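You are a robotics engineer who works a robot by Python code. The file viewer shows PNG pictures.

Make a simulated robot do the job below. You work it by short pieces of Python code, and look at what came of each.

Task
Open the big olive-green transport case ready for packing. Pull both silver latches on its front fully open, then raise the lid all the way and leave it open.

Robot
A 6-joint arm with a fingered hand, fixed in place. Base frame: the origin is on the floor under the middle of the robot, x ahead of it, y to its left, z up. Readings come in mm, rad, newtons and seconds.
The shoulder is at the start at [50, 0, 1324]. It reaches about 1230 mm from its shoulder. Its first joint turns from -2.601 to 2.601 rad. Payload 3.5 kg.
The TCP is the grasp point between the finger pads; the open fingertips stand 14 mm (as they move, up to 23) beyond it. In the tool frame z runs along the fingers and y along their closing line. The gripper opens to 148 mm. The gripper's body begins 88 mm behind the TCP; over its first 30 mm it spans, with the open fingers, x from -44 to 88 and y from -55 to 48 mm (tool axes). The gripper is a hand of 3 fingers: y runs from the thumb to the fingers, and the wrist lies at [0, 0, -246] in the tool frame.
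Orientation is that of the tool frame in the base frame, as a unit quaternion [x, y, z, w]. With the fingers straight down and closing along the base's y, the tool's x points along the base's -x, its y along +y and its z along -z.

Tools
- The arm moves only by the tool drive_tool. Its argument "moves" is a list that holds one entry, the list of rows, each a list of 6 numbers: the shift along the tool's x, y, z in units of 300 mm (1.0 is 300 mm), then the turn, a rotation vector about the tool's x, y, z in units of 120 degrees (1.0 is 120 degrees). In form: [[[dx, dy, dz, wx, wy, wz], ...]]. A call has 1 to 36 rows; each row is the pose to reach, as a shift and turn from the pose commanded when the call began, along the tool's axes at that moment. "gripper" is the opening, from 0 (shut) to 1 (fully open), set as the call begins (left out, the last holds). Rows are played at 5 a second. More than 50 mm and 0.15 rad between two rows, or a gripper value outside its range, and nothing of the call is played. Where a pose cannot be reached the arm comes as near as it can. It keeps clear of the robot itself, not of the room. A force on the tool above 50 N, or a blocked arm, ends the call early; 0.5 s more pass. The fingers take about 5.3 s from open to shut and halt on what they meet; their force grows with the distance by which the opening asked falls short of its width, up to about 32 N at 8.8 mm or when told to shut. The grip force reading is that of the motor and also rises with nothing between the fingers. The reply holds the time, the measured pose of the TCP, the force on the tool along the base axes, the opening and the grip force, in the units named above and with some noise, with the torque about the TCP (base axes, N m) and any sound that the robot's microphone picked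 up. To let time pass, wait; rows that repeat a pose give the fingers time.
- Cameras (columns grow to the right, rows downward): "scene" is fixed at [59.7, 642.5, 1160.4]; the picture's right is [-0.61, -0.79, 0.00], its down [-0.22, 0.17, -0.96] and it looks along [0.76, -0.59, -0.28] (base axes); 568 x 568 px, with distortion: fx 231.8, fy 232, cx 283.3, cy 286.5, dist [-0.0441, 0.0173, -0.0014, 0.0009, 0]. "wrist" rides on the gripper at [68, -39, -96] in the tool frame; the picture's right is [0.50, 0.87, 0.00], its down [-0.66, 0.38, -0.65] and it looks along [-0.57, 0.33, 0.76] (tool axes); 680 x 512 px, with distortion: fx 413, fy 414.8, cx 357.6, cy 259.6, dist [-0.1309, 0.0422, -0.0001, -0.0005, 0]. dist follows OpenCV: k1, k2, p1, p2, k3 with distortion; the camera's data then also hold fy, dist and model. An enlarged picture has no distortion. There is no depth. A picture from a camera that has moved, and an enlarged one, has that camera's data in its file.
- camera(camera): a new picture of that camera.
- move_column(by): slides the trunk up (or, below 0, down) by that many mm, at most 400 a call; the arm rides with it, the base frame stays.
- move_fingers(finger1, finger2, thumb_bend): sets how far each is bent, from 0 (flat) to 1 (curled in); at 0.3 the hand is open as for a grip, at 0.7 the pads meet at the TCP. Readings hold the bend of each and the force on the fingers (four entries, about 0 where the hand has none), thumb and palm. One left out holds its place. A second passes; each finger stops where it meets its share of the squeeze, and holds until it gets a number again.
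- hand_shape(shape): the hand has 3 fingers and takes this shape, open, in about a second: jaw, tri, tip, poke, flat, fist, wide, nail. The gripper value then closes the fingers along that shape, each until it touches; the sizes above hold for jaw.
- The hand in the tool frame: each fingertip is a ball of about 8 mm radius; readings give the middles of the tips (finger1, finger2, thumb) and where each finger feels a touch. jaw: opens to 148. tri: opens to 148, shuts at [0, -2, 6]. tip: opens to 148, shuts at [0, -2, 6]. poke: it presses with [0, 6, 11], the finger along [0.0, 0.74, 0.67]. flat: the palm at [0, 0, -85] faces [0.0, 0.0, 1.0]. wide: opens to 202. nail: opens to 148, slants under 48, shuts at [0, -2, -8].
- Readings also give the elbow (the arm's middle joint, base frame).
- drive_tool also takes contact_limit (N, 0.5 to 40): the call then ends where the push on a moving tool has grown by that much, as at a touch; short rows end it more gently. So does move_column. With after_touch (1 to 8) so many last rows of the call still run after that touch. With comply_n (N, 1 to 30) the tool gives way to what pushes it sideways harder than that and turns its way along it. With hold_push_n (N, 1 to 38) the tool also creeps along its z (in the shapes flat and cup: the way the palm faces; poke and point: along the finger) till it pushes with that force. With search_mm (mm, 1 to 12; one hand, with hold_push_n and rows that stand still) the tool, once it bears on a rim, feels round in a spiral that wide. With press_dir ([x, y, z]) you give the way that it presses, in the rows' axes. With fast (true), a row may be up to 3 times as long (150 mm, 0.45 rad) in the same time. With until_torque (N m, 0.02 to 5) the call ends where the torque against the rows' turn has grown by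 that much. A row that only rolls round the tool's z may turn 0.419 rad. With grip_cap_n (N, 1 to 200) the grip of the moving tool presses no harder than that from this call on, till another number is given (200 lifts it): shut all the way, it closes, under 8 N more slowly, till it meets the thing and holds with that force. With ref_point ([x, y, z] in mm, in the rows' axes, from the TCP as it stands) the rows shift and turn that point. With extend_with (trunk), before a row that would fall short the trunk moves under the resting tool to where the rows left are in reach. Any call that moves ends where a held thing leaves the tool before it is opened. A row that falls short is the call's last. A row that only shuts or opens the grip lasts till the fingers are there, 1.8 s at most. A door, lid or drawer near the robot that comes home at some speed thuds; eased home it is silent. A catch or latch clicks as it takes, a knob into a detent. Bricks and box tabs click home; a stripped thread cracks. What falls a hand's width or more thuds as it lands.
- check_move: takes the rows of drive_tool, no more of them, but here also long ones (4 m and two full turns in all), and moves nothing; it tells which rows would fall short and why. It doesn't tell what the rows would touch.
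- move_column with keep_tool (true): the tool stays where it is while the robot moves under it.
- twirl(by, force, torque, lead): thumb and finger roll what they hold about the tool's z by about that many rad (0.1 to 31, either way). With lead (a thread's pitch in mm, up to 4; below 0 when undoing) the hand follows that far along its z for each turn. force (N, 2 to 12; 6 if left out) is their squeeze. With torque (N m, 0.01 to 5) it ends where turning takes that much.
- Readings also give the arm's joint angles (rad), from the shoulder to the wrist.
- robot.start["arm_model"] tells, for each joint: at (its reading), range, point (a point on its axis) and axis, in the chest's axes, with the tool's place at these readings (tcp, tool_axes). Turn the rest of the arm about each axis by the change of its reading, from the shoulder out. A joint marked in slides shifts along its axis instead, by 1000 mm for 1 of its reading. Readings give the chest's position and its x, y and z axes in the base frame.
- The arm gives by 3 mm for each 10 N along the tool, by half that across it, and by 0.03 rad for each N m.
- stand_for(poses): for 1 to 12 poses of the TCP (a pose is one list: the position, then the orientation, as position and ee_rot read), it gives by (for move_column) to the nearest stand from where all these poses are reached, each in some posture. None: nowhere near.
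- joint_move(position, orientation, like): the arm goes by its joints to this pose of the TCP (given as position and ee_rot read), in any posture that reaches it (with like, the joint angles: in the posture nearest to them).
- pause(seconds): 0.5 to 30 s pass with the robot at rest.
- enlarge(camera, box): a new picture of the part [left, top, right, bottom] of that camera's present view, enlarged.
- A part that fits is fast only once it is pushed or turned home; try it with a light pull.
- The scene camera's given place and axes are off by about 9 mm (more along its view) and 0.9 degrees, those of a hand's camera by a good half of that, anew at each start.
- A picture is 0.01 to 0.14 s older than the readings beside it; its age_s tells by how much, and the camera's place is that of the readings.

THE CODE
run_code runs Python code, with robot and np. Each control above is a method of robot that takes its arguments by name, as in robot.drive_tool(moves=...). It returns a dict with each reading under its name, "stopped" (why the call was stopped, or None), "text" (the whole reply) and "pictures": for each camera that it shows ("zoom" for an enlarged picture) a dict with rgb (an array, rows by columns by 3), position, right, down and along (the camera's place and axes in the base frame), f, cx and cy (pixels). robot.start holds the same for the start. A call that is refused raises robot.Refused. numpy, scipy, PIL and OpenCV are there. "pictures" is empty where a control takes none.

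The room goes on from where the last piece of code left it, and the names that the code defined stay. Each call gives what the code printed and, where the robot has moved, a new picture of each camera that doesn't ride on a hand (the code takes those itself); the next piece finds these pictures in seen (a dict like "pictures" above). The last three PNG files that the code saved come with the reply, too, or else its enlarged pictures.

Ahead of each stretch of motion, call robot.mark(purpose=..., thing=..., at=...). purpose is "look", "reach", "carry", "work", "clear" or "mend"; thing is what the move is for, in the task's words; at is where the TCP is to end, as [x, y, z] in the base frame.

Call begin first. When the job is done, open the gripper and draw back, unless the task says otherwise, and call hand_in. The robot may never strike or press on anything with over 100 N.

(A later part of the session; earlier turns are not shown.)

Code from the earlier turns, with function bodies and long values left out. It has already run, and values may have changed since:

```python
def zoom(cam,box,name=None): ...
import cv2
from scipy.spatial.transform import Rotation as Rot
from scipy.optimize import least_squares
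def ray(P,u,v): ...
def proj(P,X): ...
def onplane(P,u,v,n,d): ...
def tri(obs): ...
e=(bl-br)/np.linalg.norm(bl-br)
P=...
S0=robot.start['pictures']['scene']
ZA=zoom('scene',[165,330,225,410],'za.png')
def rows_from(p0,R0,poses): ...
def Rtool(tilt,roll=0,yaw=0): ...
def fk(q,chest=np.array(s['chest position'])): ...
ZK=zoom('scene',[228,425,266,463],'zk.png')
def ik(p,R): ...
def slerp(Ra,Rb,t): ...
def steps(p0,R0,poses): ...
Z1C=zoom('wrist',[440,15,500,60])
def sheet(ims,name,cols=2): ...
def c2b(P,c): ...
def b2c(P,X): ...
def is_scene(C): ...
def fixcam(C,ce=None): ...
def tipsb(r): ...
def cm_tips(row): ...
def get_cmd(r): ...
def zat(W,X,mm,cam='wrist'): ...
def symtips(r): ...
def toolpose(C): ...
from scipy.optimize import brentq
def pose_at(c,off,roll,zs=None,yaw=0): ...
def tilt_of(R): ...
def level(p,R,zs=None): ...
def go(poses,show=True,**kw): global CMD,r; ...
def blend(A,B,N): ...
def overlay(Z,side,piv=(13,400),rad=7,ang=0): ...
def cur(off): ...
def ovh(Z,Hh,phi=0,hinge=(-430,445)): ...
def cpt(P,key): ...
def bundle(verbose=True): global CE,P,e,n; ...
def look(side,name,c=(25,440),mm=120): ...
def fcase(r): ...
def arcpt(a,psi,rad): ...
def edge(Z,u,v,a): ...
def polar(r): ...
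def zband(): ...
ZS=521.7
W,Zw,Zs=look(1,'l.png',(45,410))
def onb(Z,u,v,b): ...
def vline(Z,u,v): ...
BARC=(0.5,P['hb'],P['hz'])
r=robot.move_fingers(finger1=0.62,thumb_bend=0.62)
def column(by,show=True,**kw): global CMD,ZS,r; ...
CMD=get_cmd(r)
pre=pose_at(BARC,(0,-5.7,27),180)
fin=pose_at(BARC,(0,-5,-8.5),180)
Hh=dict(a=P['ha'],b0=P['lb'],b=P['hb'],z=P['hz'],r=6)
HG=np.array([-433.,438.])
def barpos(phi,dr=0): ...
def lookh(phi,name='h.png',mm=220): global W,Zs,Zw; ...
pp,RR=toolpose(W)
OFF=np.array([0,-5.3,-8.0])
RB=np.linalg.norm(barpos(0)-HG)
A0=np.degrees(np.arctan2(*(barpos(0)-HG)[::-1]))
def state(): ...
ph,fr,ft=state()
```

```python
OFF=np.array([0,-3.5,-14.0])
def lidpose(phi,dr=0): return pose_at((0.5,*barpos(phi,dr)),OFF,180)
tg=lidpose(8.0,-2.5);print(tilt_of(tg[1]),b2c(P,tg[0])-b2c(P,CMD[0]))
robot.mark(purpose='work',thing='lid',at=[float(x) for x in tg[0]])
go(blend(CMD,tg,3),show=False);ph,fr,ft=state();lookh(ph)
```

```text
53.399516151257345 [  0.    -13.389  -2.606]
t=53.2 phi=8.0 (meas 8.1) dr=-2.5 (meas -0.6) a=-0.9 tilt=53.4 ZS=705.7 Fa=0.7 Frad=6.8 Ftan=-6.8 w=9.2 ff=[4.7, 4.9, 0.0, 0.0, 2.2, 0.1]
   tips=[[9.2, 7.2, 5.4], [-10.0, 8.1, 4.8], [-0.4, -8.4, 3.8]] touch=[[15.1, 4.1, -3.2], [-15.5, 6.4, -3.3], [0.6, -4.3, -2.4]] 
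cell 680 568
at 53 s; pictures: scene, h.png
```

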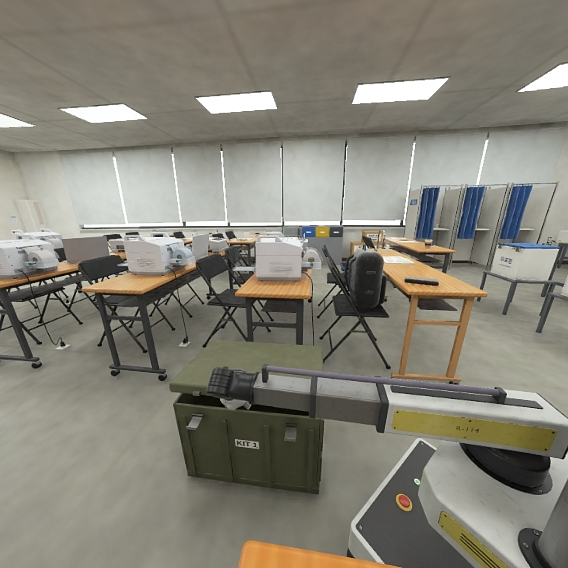

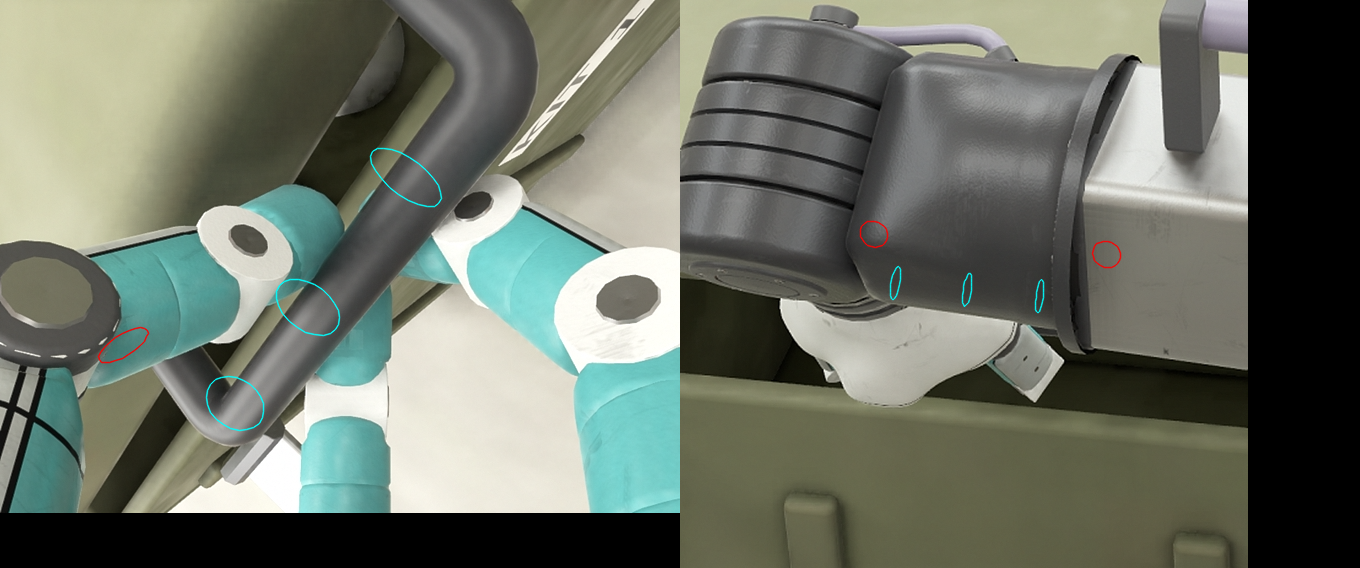

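```python
robot.mark(purpose='work',thing='lid',at=[float(x) for x in CMD[0]])
go([CMD],gripper=0.0);ph,fr,ft=state();lookh(ph)
```

```text
time_s: 54.5
position: [691.2, 368.1, 506.8]
ee_rot: [-0.363, 0.878, -0.289, 0.121]
wrist_force: [-1.6, 2.5, -0.1]
mean force: [-2.8, 3.08, -1.94]
moment: [-0.04, -0.01, 0.02]
width: 3.7
grip_force: 32.4
shape: jaw
bend: [0.71, 0.71, 0.69]
finger forces: [0.9, 2.3, 0.0, 0.0, 0.1, 0.1]
fingertips: [[5.0, 3.6, 5.3], [-5.3, 4.3, 5.0], [0.0, -4.4, 3.2]]
touch: [[19.5, 5.3, -9.1], [-20.6, 6.1, -8.7], -]
joint angles: [-0.721, 0.0, 0.143, 0.131, -0.637, -1.531, -1.62]
elbow: [513.9, 406.6, 705.9]
joints allow a turn about the tool's z of: [4.538, -1.396]
trunk travel left (down, up): [-221.0, 749.0]
chest position: [0.2, -0.1, 705.0]
chest axes: [[1.0, -0.0005, -0.0003], [0.0005, 1.0, -0.0005], [0.0003, 0.0005, 1.0]]
t=54.5 phi=8.0 (meas 7.9) dr=-2.5 (meas -4.1) a=-1.3 tilt=53.4 ZS=705.7 Fa=0.2 Frad=3.7 Ftan=-2.7 w=3.7 ff=[0.9, 2.3, 0.0, 0.0, 0.1, 0.1]
   tips=[[5.0, 3.6, 5.3], [-5.3, 4.3, 5.0], [0.0, -4.4, 3.2]] touch=[[19.5, 5.3, -9.1], [-20.6, 6.1, -8.7], None] 
cell 680 568
at 54 s; pictures: scene, h.png
```

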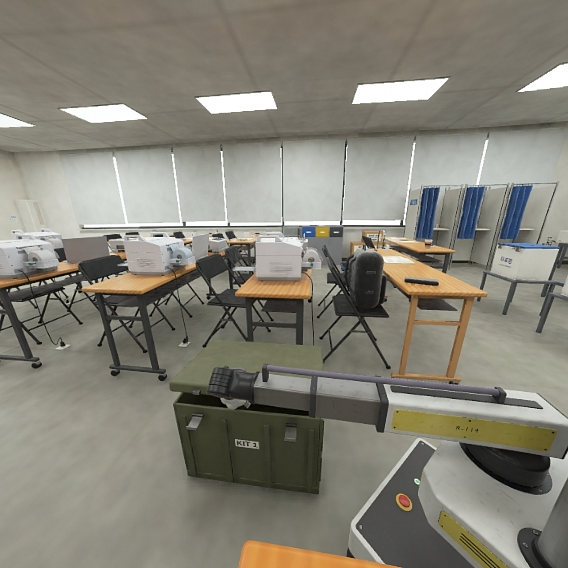

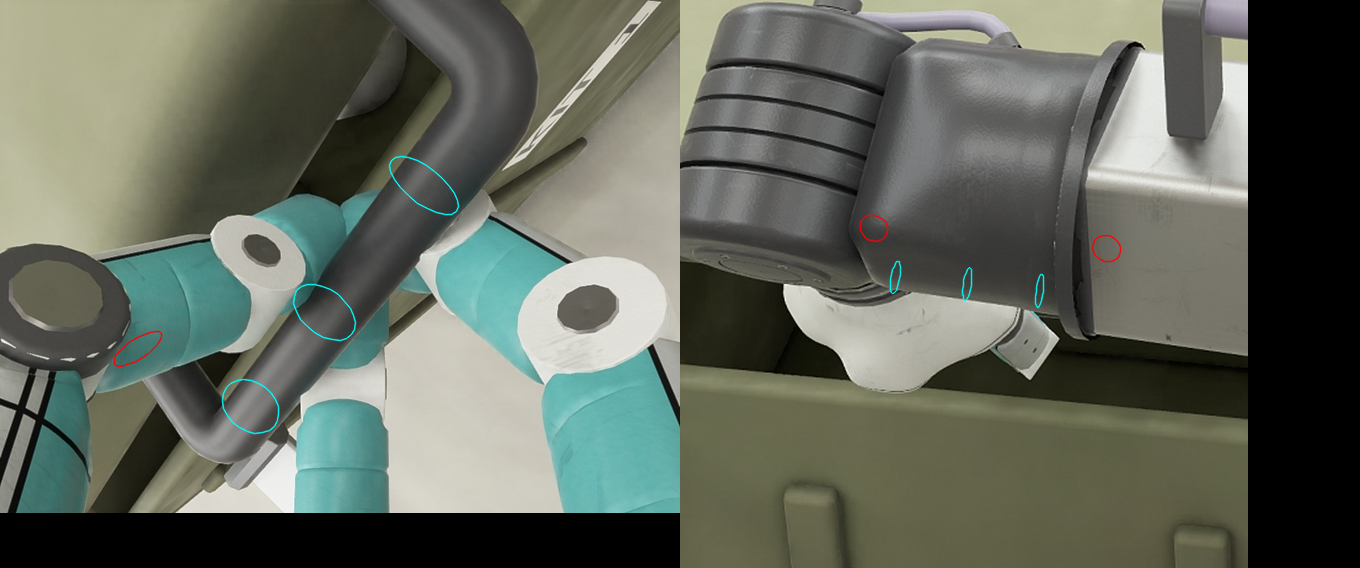

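```python
r=robot.pause(seconds=0.5);print(r['text']);ph,fr,ft=state()
```

```text
time_s: 55.0
position: [691.3, 368.2, 506.9]
ee_rot: [-0.361, 0.878, -0.289, 0.122]
wrist_force: [-1.1, 1.0, -1.3]
mean force: [-1.23, 2.35, 0.07]
moment: [-0.01, -0.03, 0.0]
width: 3.7
grip_force: 32.0
shape: jaw
bend: [0.71, 0.71, 0.69]
finger forces: [0.9, 2.2, 0.0, 0.0, 0.1, 0.0]
fingertips: [[5.0, 3.6, 5.3], [-5.3, 4.3, 5.0], [0.0, -4.4, 3.2]]
touch: [[19.6, 4.7, -9.0], [-19.9, 6.4, -9.3], -]
joint angles: [-0.721, 0.0, 0.143, 0.131, -0.637, -1.531, -1.62]
elbow: [513.9, 406.6, 705.9]
trunk travel left (down, up): [-221.0, 749.0]
chest position: [0.2, -0.1, 705.0]
chest axes: [[1.0, 0.0001, -0.0003], [-0.0001, 1.0, -0.0004], [0.0003, 0.0004, 1.0]]
t=55.0 phi=8.0 (meas 7.9) dr=-2.5 (meas -4.1) a=-1.2 tilt=53.4 ZS=705.7 Fa=0.8 Frad=2.5 Ftan=-0.4 w=3.7 ff=[0.9, 2.2, 0.0, 0.0, 0.1, 0.0]
   tips=[[5.0, 3.6, 5.3], [-5.3, 4.3, 5.0], [0.0, -4.4, 3.2]] touch=[[19.6, 4.7, -9.0], [-19.9, 6.4, -9.3], None]
at 55 s; pictures: scene
```

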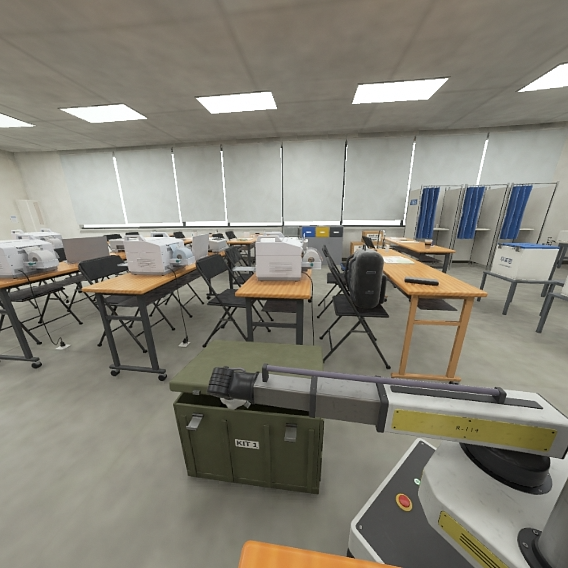

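```python
Zk0=zat(S0,c2b(P,(P['La'],45,410)),200,'scene')
def ona(Z,u,v,a): return b2c(P,onplane(fixcam(Z),u,v,e,c2b(P,(a,0,0))@e))
print([onb(Zk0,u,v,15.5) for u,v in [(279,122),(350,128),(282,147),(350,154)]])
Zk1=zat(S0,c2b(P,(P['La'],10,505)),110,'scene')
def tube(Z,phi,hinge=None,dr=0):
    hinge=HG if hinge is None else hinge
    A=Z['rgb'].copy();D=fixcam(Z);t=np.radians(phi);rc=8
    pts=[(P['ha'],b) for b in np.linspace(3,P['hb']-rc,12)]+[(P['ha']-rc+rc*np.cos(k),P['hb']-rc+rc*np.sin(k)) for k in np.linspace(0,1.57,10)]+[(a,P['hb']) for a in np.linspace(P['ha']-rc,0,25)]
    pts+=[(-a,b) for a,b in pts];M=np.zeros(A.shape[:2],np.uint8);sph=np.random.default_rng(0).normal(size=(400,3));sph*=5.8/np.linalg.norm(sph,axis=1)[:,None]
    for a,b in pts:
        b,z=b+dr-hinge[0],P['hz']-hinge[1];X=c2b(P,(a,hinge[0]+b*np.cos(t)-z*np.sin(t),hinge[1]+b*np.sin(t)+z*np.cos(t)))
        cv2.fillConvexPoly(M,cv2.convexHull(np.round(proj(D,X+sph)).astype(np.int32)),1)
    cv2.drawContours(A,cv2.findContours(M,cv2.RETR_LIST,cv2.CHAIN_APPROX_NONE)[0],-1,(255,255,0),1);return {'rgb':A}
sheet([tube(Zw,7.9),tube(Zw,8.4),Zk1],'ov.png')
pp,RR=toolpose(W)
for f in (7.4,7.9,8.4): print(f,RR.T@(c2b(P,(0,*barpos(f)))-pp),CMD[1].T@(c2b(P,(0,*barpos(f)))-CMD[0]))
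```

```text
[array([198.281,  15.5  , 455.158]), array([169.797,  15.5  , 455.583]), array([198.72 ,  15.5  , 443.185]), array([171.4  ,  15.5  , 443.033])]
cell 680 568
7.4 [ -0.36    0.357 -10.667] [  0.5     1.755 -12.481]
7.9 [ -0.378  -2.593 -13.464] [  0.5    -1.2   -15.273]
8.4 [ -0.395  -5.567 -16.236] [  0.5    -4.18  -18.038]
at 55 s; pictures: ov.png
```

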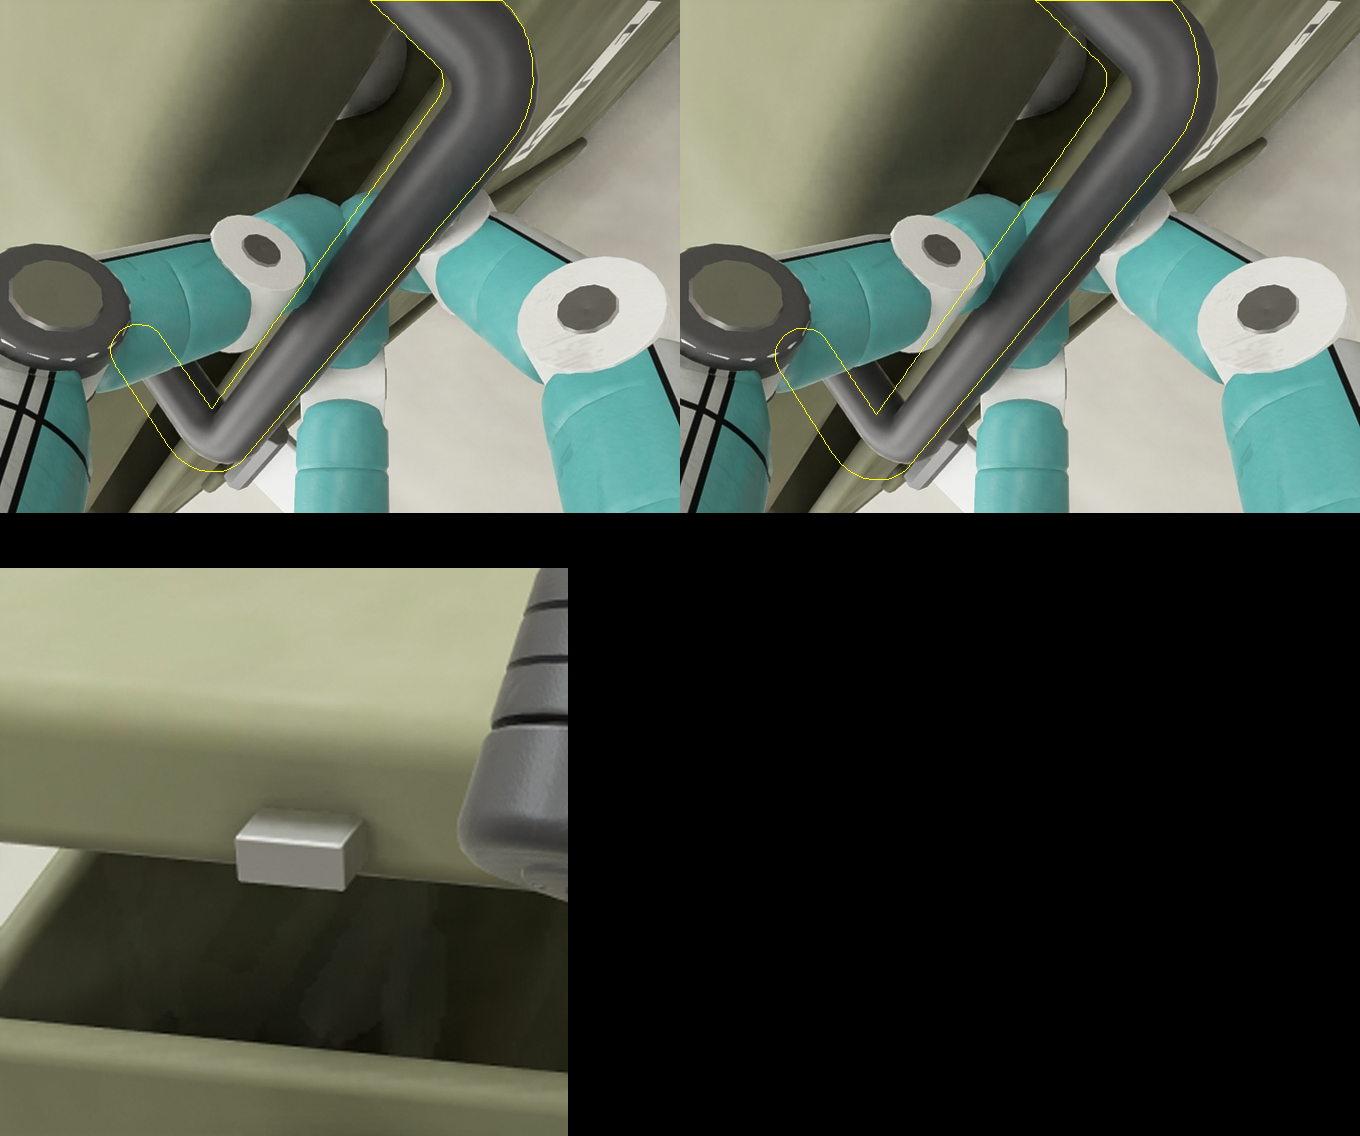

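```python
OFF=np.array([0,-0.3,-11.2]);state()
N=22;poses=[]
for i in range(1,N+1):
    t=i/N;u=t-0.6*np.sin(2*np.pi*t)/(2*np.pi);ph=7.5+(49.5-7.5)*u
    poses.append(lidpose(ph,np.interp(ph,[7.5,12,30,45],[-2,0.5,1,3])))
print([round(tilt_of(p[1])) for p in poses],steps(*CMD,poses))
robot.mark(purpose='work',thing='lid',at=[float(x) for x in poses[-1][0]])
go(poses);ph,fr,ft=state();lookh(ph)
Zc=zoom('scene',[140,270,380,510],'zc.png')
```

```text
t=55.0 phi=7.5 (meas 7.3) dr=-2.3 (meas -3.9) a=-1.1 tilt=53.4 ZS=705.7 Fa=0.8 Frad=2.5 Ftan=-0.4 w=3.7 ff=[0.9, 2.2, 0.0, 0.0, 0.1, 0.0]
   tips=[[5.0, 3.6, 5.3], [-5.3, 4.3, 5.0], [0.0, -4.4, 3.2]] touch=[[19.6, 4.7, -9.0], [-19.9, 6.4, -9.3], None] 
[51, 48, 45, 42, 38, 33, 28, 23, 18, 12, 7, 2, -3, -7, -11, -15, -18, -20, -22, -23, -24, -25] (np.float64(25.753531681442848), 0.09500165207419409)
time_s: 59.9
position: [817.5, 242.9, 808.0]
ee_rot: [0.205, -0.498, 0.779, -0.323]
wrist_force: [10.1, -10.8, -26.2]
moment: [-0.07, -0.15, 0.0]
width: 2.5
grip_force: 31.6
shape: jaw
bend: [0.7, 0.7, 0.71]
finger forces: [7.8, 6.1, 0.0, 0.1, 21.9, 0.0]
fingertips: [[4.2, 7.9, 4.4], [-5.1, 7.5, 4.6], [0.1, -1.9, 2.2]]
touch: [[20.0, 10.0, -8.9], [-19.7, 9.2, -8.4], [-1.0, 0.7, 0.1]]
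joint angles: [-0.585, 0.0, 0.15, 0.138, -2.016, -1.393, -1.482]
elbow: [577.3, 345.9, 705.1]
joints allow a turn about the tool's z of: [4.363, -1.396]
trunk travel left (down, up): [-221.0, 749.0]
chest position: [1.6, 0.4, 707.0]
chest axes: [[1.0, -0.0002, -0.0027], [0.0002, 1.0, 0.0], [0.0027, 0.0, 1.0]]
t=59.9 phi=49.5 (meas 50.0) dr=3.0 (meas -4.6) a=-0.3 tilt=-25.5 ZS=705.7 Fa=-0.5 Frad=-29.7 Ftan=-4.5 w=2.5 ff=[7.8, 6.1, 0.0, 0.1, 21.9, 0.0]
   tips=[[4.2, 7.9, 4.4], [-5.1, 7.5, 4.6], [0.1, -1.9, 2.2]] touch=[[20.0, 10.0, -8.9], [-19.7, 9.2, -8.4], [-1.0, 0.7, 0.1]] 
cell 680 568
at 60 s; pictures: scene, h.png, zc.png
```

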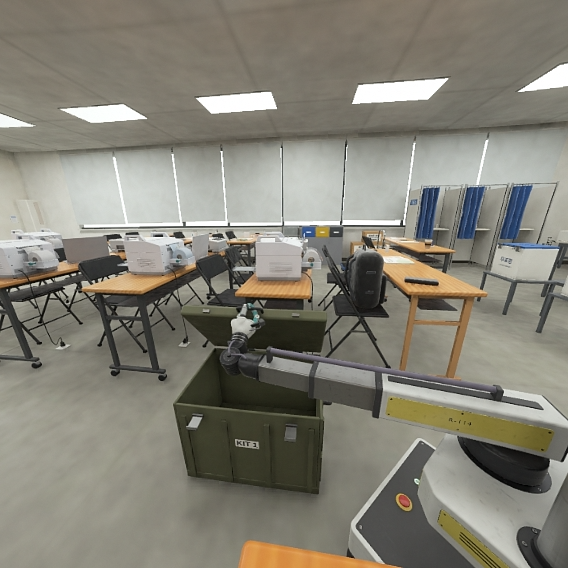

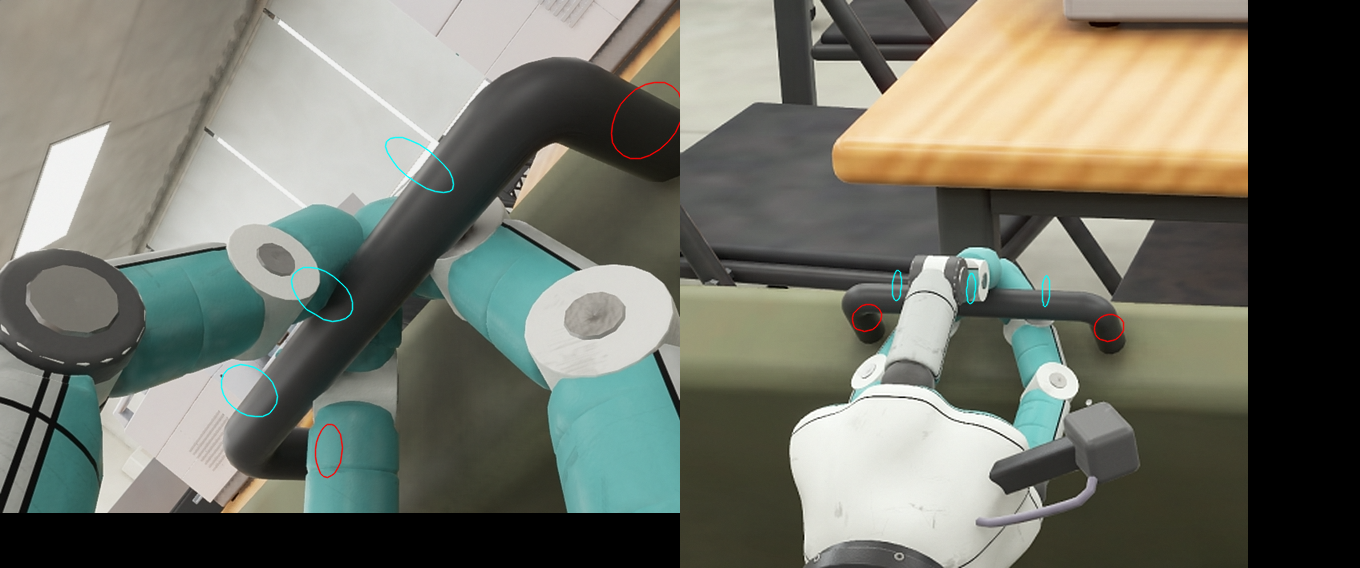

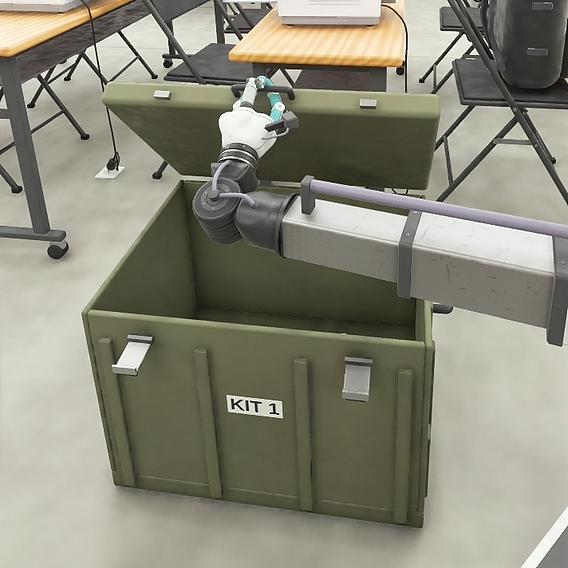

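```python
ZK2=zoom('scene',[228,425,266,463])
def shift(A,B):
    g=lambda Z:cv2.cvtColor(Z['rgb'],cv2.COLOR_RGB2GRAY).astype(np.float32)
    return cv2.phaseCorrelate(g(A),g(B))
print(shift(ZK,ZK2))
def lidpt(a,b,z,phi,hinge=None):
    hinge=HG if hinge is None else hinge
    t=np.radians(phi);b,z=b-hinge[0],z-hinge[1];return np.array([a,hinge[0]+b*np.cos(t)-z*np.sin(t),hinge[1]+b*np.sin(t)+z*np.cos(t)])
Zk2=zat(S0,c2b(P,lidpt(P['La'],5,449,50)),110,'scene');Zk3=zat(S0,c2b(P,lidpt(-P['La'],5,449,50)),110,'scene')
Zh1=zat(S0,c2b(P,(260,-430,440)),160,'scene');Zh2=zat(S0,c2b(P,(-230,-430,440)),200,'scene')
sheet([Zk2,Zk3,Zh1,Zh2,ZK2,W],'k.png')
W50,Zw50,Zs50=W,Zw,Zs
```

```text
((-0.021132714270038377, 0.02186750124678838), 1.0127003255679652)
cell 680 568
at 60 s; pictures: k.png
```

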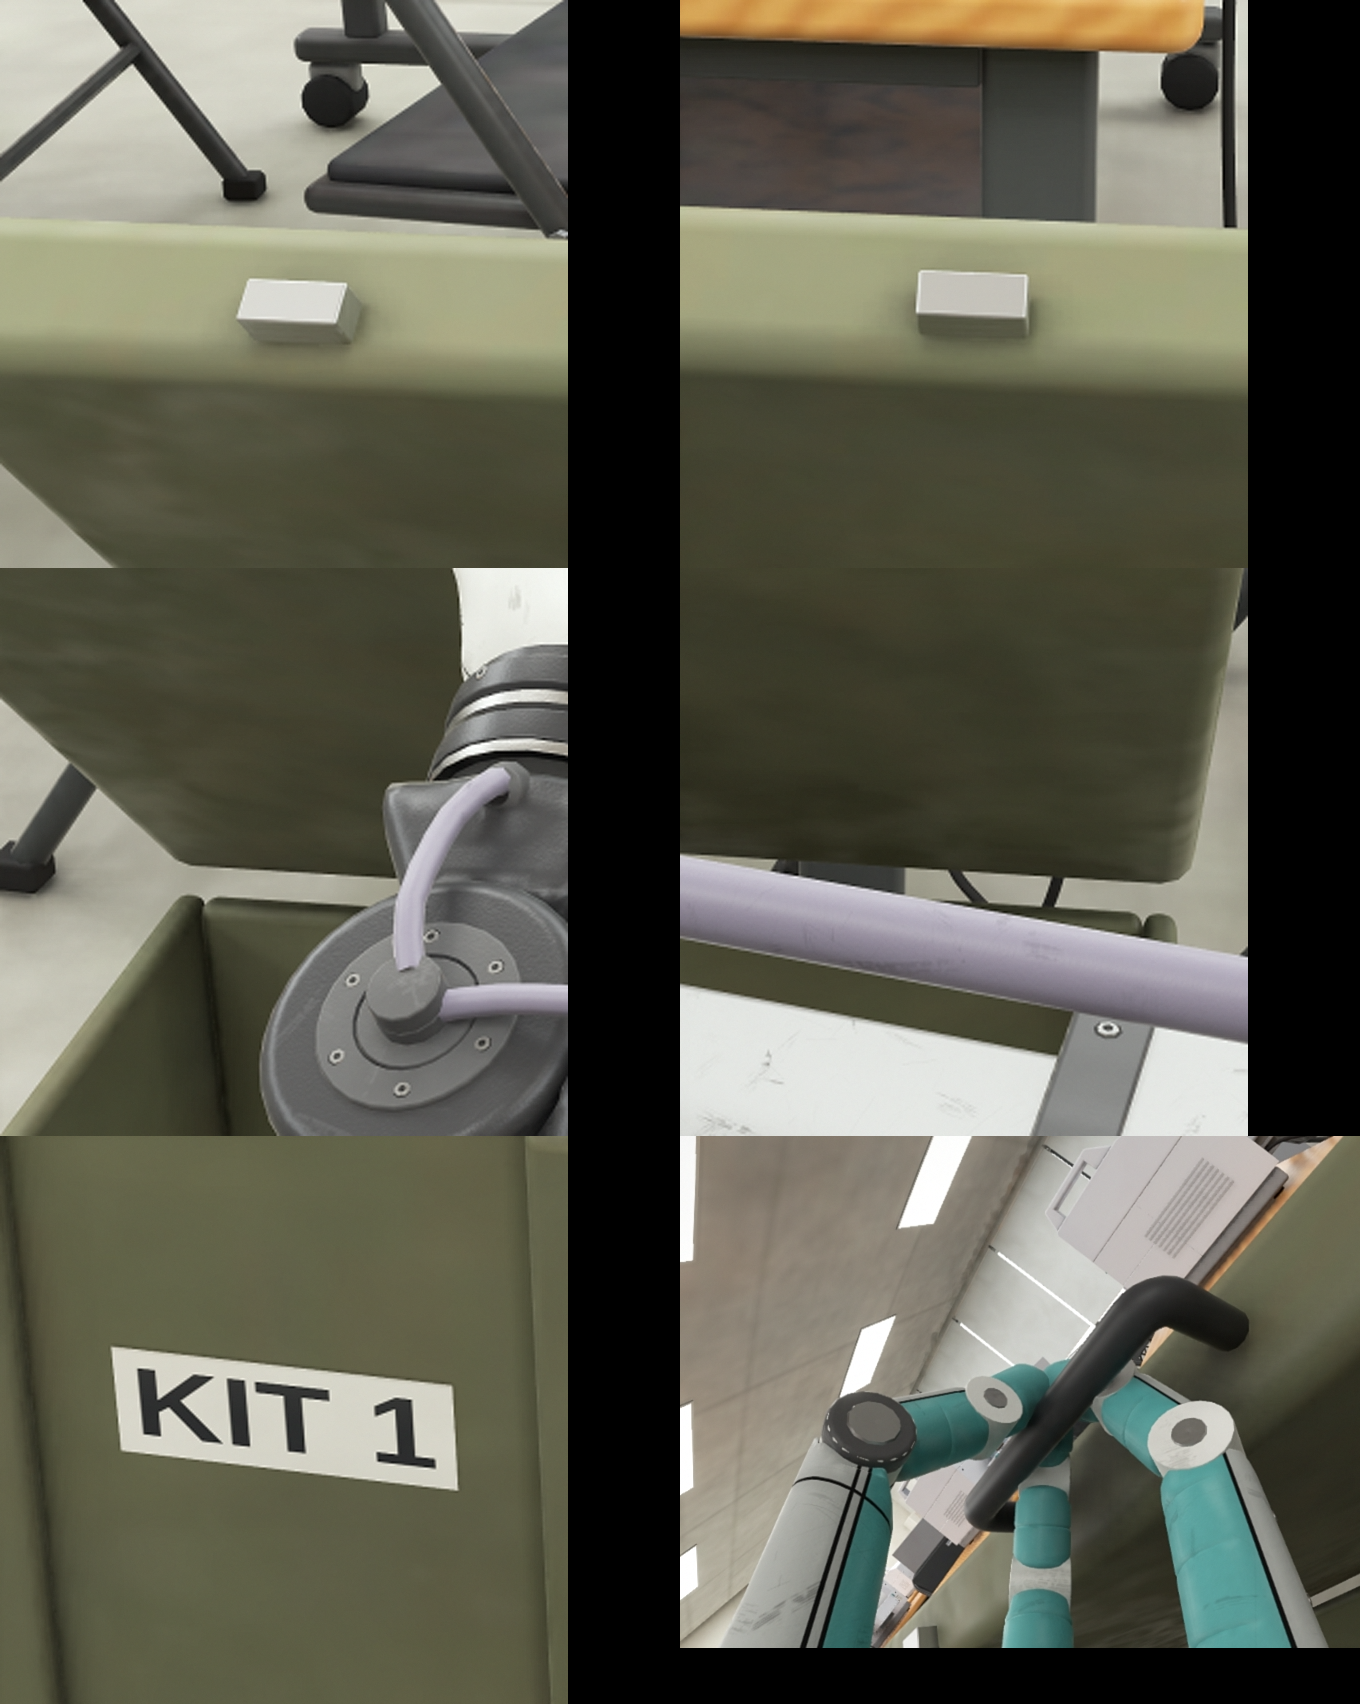

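```python
def res(v):
    hb_,hz_,ph,kb,kz1,kz0,kw,ph1,back=v;hg=(hb_,hz_);o=[]
    def pt(Z,c,u,w,sig):
        D=fixcam(Z);X=c2b(P,c);o.extend((proj(D,X)[0]-[u,w])*((X-D['position'])@D['along'])/Z['f']/sig)
    def ln(Z,c,u,w,off,sig):
        oo,d=ray(fixcam(Z),u,w);m=np.cross(d,e);m/=np.linalg.norm(m);m*=np.sign(m[2]);o.append(((c2b(P,c)-oo)@m-off)/sig)
    for Z,sd,f,uv in [(Zk0,1,0,[(279,122),(350,128),(282,147),(350,154)]),(Zk1,1,ph1,[(235,269),(342,278),(239,312),(344,323)]),(Zk2,1,ph,[(248,279),(347,283),(237,319),(338,324)]),(Zk3,-1,ph,[(239,270),(348,275),(236,313),(348,318)])]:
        for (sa,z),(u,w) in zip([(1,kz1),(-1,kz1),(1,kz0),(-1,kz0)],uv): pt(Z,lidpt(sd*P['La']+sa*kw,kb,z,f,hg),u,w,.7)
    pt(Zs50,lidpt(50,2.7,P['hz'],ph,hg),190,330,1);pt(Zs50,lidpt(-50,2.7,P['hz'],ph,hg),432,340,1)
    pt(W50,lidpt(-50,2.7,P['hz'],ph,hg),550,193,1)
    ln(Zw50,lidpt(0,P['hb'],P['hz'],ph,hg),430,196,0,1);ln(Zs50,lidpt(0,P['hb'],P['hz'],ph,hg),370,305,0,1)
    ln(Zh1,lidpt(0,back+8,438+8,ph,hg),290,303,8,1);ln(Zh2,lidpt(0,back+8,438+8,ph,hg),330,306,8,1)
    ln(Z1C,(0,back+8,476-8),150,218,-8,1);ln(ZA,(0,back+8,476-8),500,75,-8,1)
    o.append((kb-15.5)/1.5);return np.array(o)
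so=least_squares(res,[-435,435,50,15.5,455,443,14.5,7.5,-433]);print(so.x,np.sqrt(np.diag(np.linalg.inv(so.jac.T@so.jac))));print(so.fun)
pp,RR=toolpose(W50);hg=so.x[:2]
Xb=c2b(P,lidpt(0,P['hb'],P['hz'],so.x[2],hg));print(RR.T@(Xb-pp),CMD[1].T@(Xb-CMD[0]))
print('body back top',onb(Zh1,290,333,-428))
```

```text
[-425.243  432.13    50.355   13.49   453.13   441.191   13.926    7.405 -432.943] [0.85  0.926 0.121 0.328 0.424 0.426 0.182 0.07  1.042]
[-0.053 -0.045 -0.946  0.347  0.529 -0.064  1.117 -0.177  0.04  -0.097  0.172  0.117 -0.25   0.196  0.498 -0.238 -0.154  0.049 -0.01   0.099 -0.708
  0.118 -1.082 -0.144 -0.18  -0.107  0.069 -0.266 -0.287 -0.238 -0.842 -0.325  0.151 -0.506 -0.426 -0.486  1.613 -0.669 -2.356  0.972 -0.193  0.186
 -0.44   0.667 -1.34 ]
[ 0.843  3.91  -9.836] [ 0.5    9.203 -5.688]
body back top [ 261.723 -428.     424.205]
at 60 s; pictures: none, as the robot has not moved
```

```python
HG=so.x[:2].copy();PH=so.x[2];RB=np.linalg.norm(barpos(0)-HG);A0=np.degrees(np.arctan2(*(barpos(0)-HG)[::-1]))
B50=(0.5,*barpos(PH))
poses=[pose_at(B50,(0,y,z),180) for y,z in [(3,-8),(-0.5,-9),(-1.5,-8),(-2.5,-6),(-3.5,-3),(-4.5,1),(-4.8,5)]]
robot.mark(purpose='clear',thing='lid handle',at=[float(x) for x in poses[-1][0]])
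go(poses,gripper=0.2);OFF=np.array([0,-4.8,5]);state();lookh(PH)
Zk4=zat(S0,c2b(P,lidpt(P['La'],5,449,50,(-433,438))),110,'scene');print(shift({'rgb':Zk2['rgb'][250:380,200:400]},{'rgb':Zk4['rgb'][250:380,200:400]}))
```

```text
time_s: 61.8
position: [807.9, 253.0, 793.6]
ee_rot: [0.216, -0.519, 0.764, -0.316]
wrist_force: [-2.7, 1.6, -3.0]
moment: [0.03, -0.03, 0.0]
width: 32.5
grip_force: 0.1
shape: jaw
bend: [0.64, 0.64, 0.62]
finger forces: [20.7, 20.9, 0.0, 0.1, 0.0, 0.0]
fingertips: [[16.4, 13.9, 4.2], [-15.3, 14.3, 3.7], [-0.5, -21.9, 6.1]]
touch: [[42.4, 23.8, -20.2], [-41.6, 23.5, -19.4], -]
joint angles: [-0.607, 0.0, 0.148, 0.136, -1.953, -1.401, -1.506]
elbow: [567.1, 356.4, 704.4]
joints allow a turn about the tool's z of: [4.363, -1.396]
trunk travel left (down, up): [-221.0, 749.0]
chest position: [1.3, 0.1, 705.1]
chest axes: [[1.0, -0.0006, -0.0001], [0.0006, 1.0, -0.0003], [0.0001, 0.0003, 1.0]]
t=61.8 phi=50.4 (meas 50.1) dr=0.0 (meas 0.4) a=0.0 tilt=-21.1 ZS=705.7 Fa=-0.8 Frad=-0.6 Ftan=-4.2 w=32.5 ff=[20.7, 20.9, 0.0, 0.1, 0.0, 0.0]
   tips=[[16.4, 13.9, 4.2], [-15.3, 14.3, 3.7], [-0.5, -21.9, 6.1]] touch=[[42.4, 23.8, -20.2], [-41.6, 23.5, -19.4], None] 
cell 680 568
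((53.98380202368505, -0.9404615500014728), 0.11066478715119539)
at 62 s; pictures: scene, h.png
```

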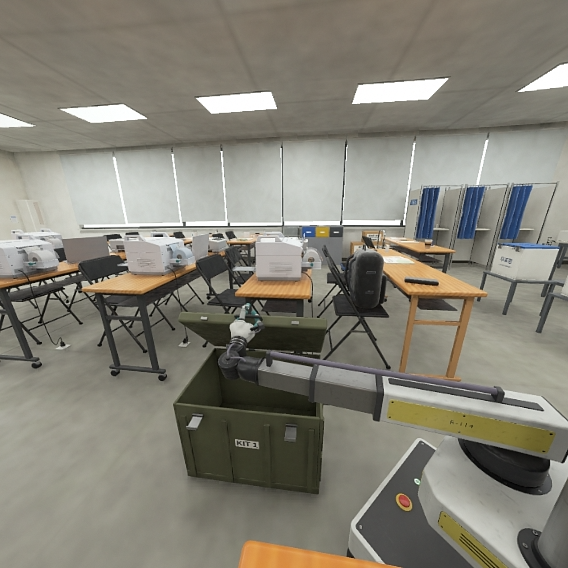

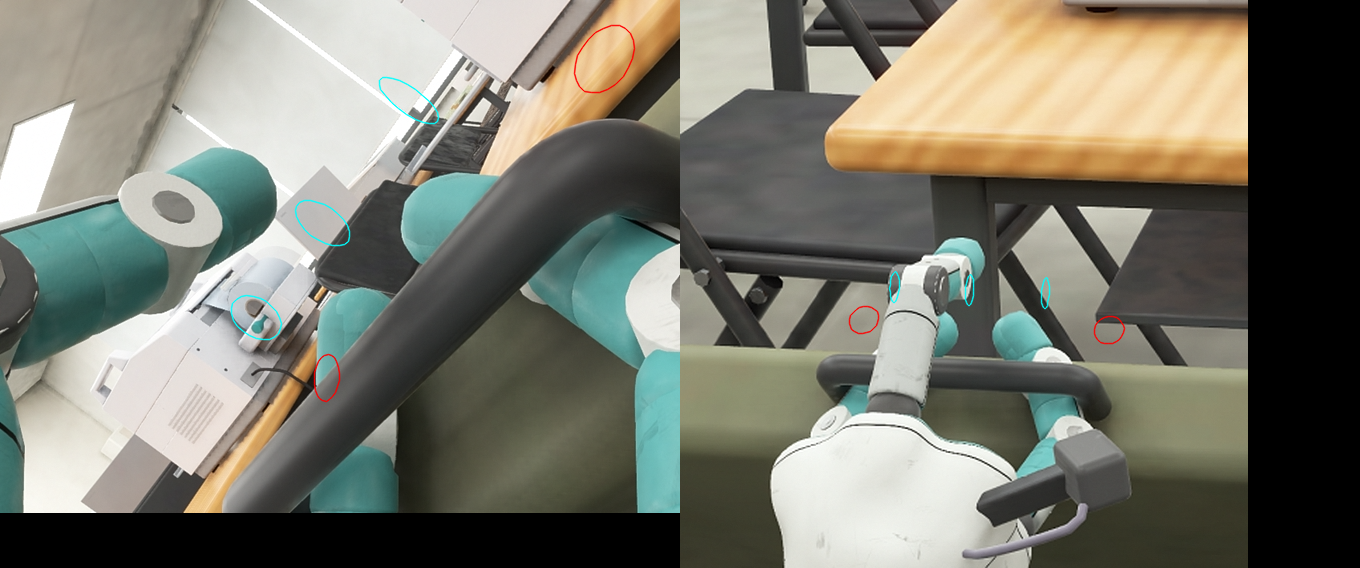

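```python
KP=dict(b=so.x[3],z1=so.x[4],z0=so.x[5],w=so.x[6])
def keeperview(phi,side=1,phis=()):
    Z=zat(S0,c2b(P,lidpt(side*P['La'],5,449,phi)),130,'scene');A=Z['rgb'].copy();D=fixcam(Z)
    for f in phis:
        u,v=proj(D,c2b(P,lidpt(side*P['La']+KP['w'],KP['b'],KP['z0'],f)))[0]
        cv2.circle(A,(int(round(u)),int(round(v))),2,(255,0,0),-1);cv2.putText(A,str(f),(int(u)-34,int(v)+4),0,.4,(255,0,0),1)
    return {'rgb':A}
sheet([keeperview(46,1,range(42,52)),tube(Zw,45.5),tube(Zs,45.5),tube(W,45.5)],'k.png')
pp,RR=toolpose(W)
for f in (45,45.5,46): print(f,RR.T@(c2b(P,(0,*barpos(f)))-pp),CMD[1].T@(c2b(P,(0,*barpos(f)))-CMD[0]))
```

```text
cell 680 568
45 [  1.161   8.589 -32.231] [  0.5     8.451 -35.724]
45.5 [  1.178   7.215 -28.474] [  0.5     7.053 -31.975]
46 [  1.195   5.874 -24.705] [  0.5     5.688 -28.215]
at 62 s; pictures: k.png
```

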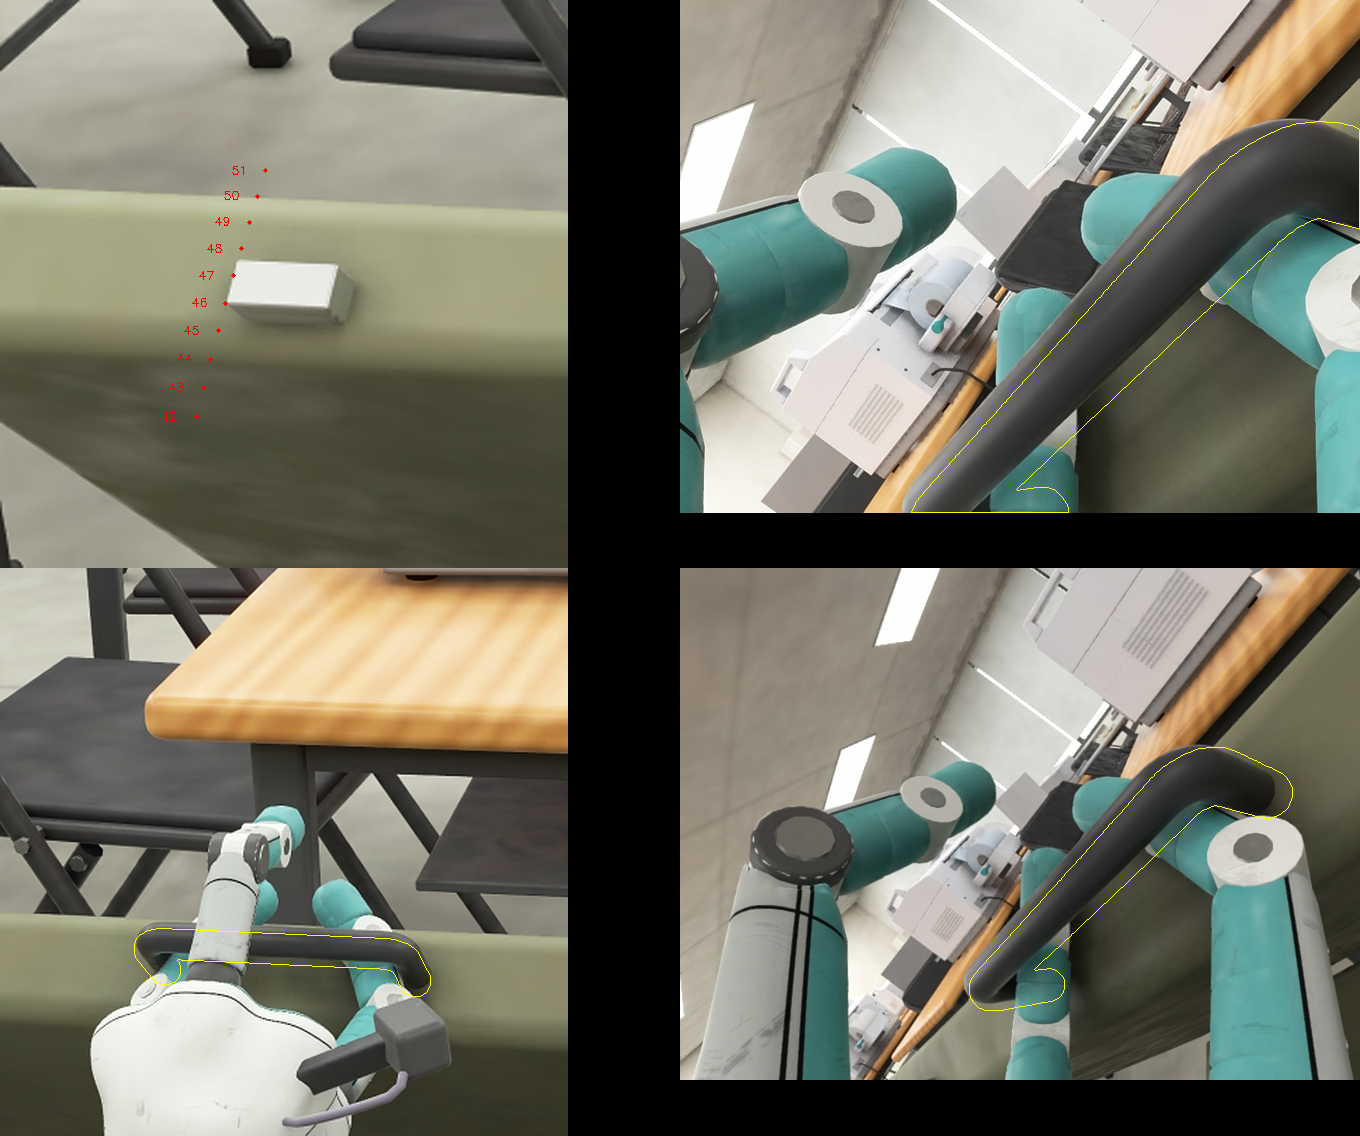

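```python
OFF=np.array([0,5.7,-27.5]);state()
def stair_pose(alpha,dr):
    ph=brentq(lambda f:tilt_of(lidpose(f,dr)[1])-f-alpha,40,100);return ph,lidpose(ph,dr)
ph,tg=stair_pose(-67,-9.5);print(ph,b2c(P,tg[0])-b2c(P,CMD[0]))
robot.mark(purpose='work',thing='lid',at=[float(x) for x in pose_at((0.5,*barpos(76)),OFF,180,915)[0]])
go([tg],show=False);state()
def rise_to(dr):
    d=cur(OFF)[1:]-HG;return np.sqrt((RB+dr)**2-d[0]**2)-d[1]
by=round(rise_to(7.5));print(by)
column(by,show=False);ph,fr,ft=state();lookh(ph)
```

```text
t=61.8 phi=46.1 (meas 45.9) dr=-0.3 (meas 0.0) a=-0.0 tilt=-21.1 ZS=705.7 Fa=-0.8 Frad=-0.3 Ftan=-4.3 w=32.5 ff=[20.7, 20.9, 0.0, 0.1, 0.0, 0.0]
   tips=[[16.4, 13.9, 4.2], [-15.3, 14.3, 3.7], [-0.5, -21.9, 6.1]] touch=[[42.4, 23.8, -20.2], [-41.6, 23.5, -19.4], None] 
46.79803756528607 [  0.    -10.546  -3.766]
t=62.5 phi=46.8 (meas 46.2) dr=-9.5 (meas -5.4) a=-1.2 tilt=-20.2 ZS=705.7 Fa=0.2 Frad=11.2 Ftan=-4.3 w=28.7 ff=[22.9, 24.8, 0.1, 0.1, 0.0, 0.0]
   tips=[[16.8, 6.3, 5.2], [-16.9, 5.7, 4.9], [-0.5, -21.9, 6.1]] touch=[[43.1, 16.6, -17.9], [-42.0, 17.3, -16.7], None] 
22
t=63.5 phi=48.5 (meas 48.6) dr=7.6 (meas 7.1) a=0.1 tilt=-20.2 ZS=727.7 Fa=-1.8 Frad=-8.2 Ftan=-3.3 w=31.8 ff=[18.2, 19.9, 0.0, 0.0, 0.1, 0.0]
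   tips=[[19.9, 18.8, 6.5], [-19.9, 18.7, 7.8], [-0.5, -21.9, 6.1]] touch=[[44.1, 25.6, -14.7], [-44.4, 24.8, -14.4], None] 
cell 680 568
at 63 s; pictures: scene, h.png
```

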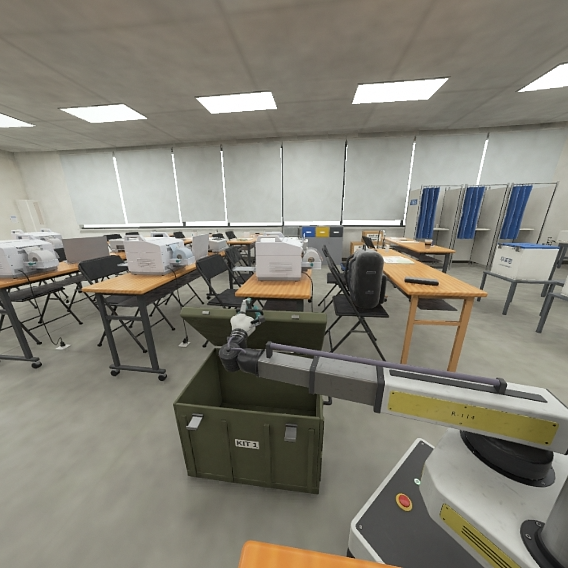

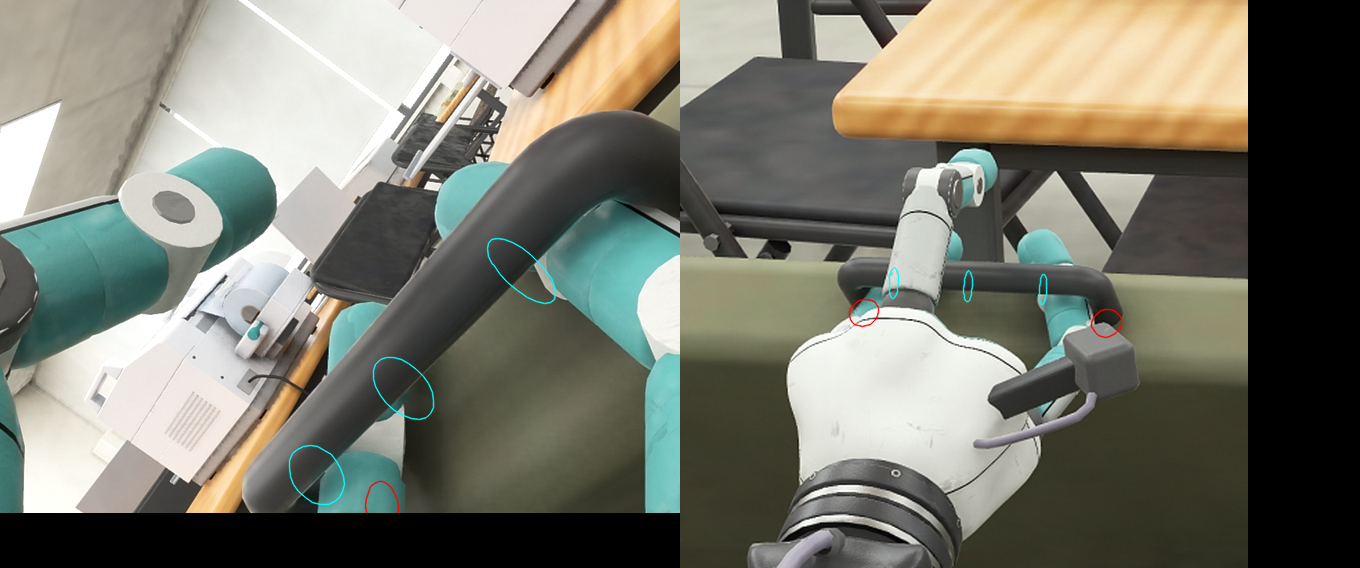

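```python
OFF=np.array([0,4.3,-23.5])
robot.mark(purpose='work',thing='lid',at=[float(x) for x in pose_at((0.5,*barpos(76)),OFF,180,915)[0]])
for k in range(2):
    ph,tg=stair_pose(-65,-14.5)
    go([tg],show=False);ph,fr,ft=state()
    if r['stopped'] or abs(fr)>30: break
    by=round(rise_to(14));print('up',by)
    column(by,show=False);ph,fr,ft=state()
    if r['stopped'] or abs(fr)>26: break
lookh(ph)
```

```text
t=64.2 phi=49.3 (meas 48.6) dr=-14.5 (meas -8.7) a=-0.9 tilt=-15.7 ZS=727.7 Fa=-0.1 Frad=12.5 Ftan=-3.8 w=30.6 ff=[19.4, 22.1, 0.0, 0.1, 0.1, 0.0]
   tips=[[22.4, 3.9, 4.8], [-21.1, 3.4, 4.3], [-0.5, -21.9, 6.1]] touch=[[42.8, 13.6, -8.8], [-40.5, 15.2, -8.8], None] 
up 35
t=65.3 phi=51.8 (meas 51.7) dr=13.7 (meas 11.9) a=0.3 tilt=-15.7 ZS=762.7 Fa=-2.8 Frad=-6.3 Ftan=-2.3 w=36.1 ff=[6.9, 9.2, 0.0, 0.1, 0.0, 0.0]
   tips=[[29.5, 18.6, 7.1], [-29.5, 18.5, 8.4], [-0.5, -21.9, 6.1]] touch=[[39.5, 20.4, -1.1], [-42.4, 20.6, -0.7], None] 
t=66.1 phi=53.5 (meas 53.1) dr=-14.5 (meas -10.8) a=-0.2 tilt=-11.5 ZS=762.7 Fa=0.5 Frad=7.7 Ftan=-2.8 w=30.0 ff=[4.7, 4.0, 0.0, 0.0, 0.0, 0.0]
   tips=[[24.7, 0.6, 4.8], [-24.4, -0.2, 5.3], [0.2, -22.6, 4.8]] touch=[[39.1, 18.7, -6.4], [-38.0, 17.6, -5.9], None] 
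up 34
t=67.2 phi=55.7 (meas 56.1) dr=14.3 (meas 11.4) a=-0.1 tilt=-11.5 ZS=796.7 Fa=-1.1 Frad=-12.4 Ftan=-2.6 w=31.2 ff=[8.5, 9.1, 0.0, 0.0, 0.1, 0.1]
   tips=[[16.8, 21.9, 6.7], [-15.9, 21.6, 5.4], [0.2, -22.6, 4.8]] touch=[[37.7, 23.8, -21.3], [-38.8, 24.3, -21.9], None] 
cell 680 568
at 67 s; pictures: scene, h.png
```

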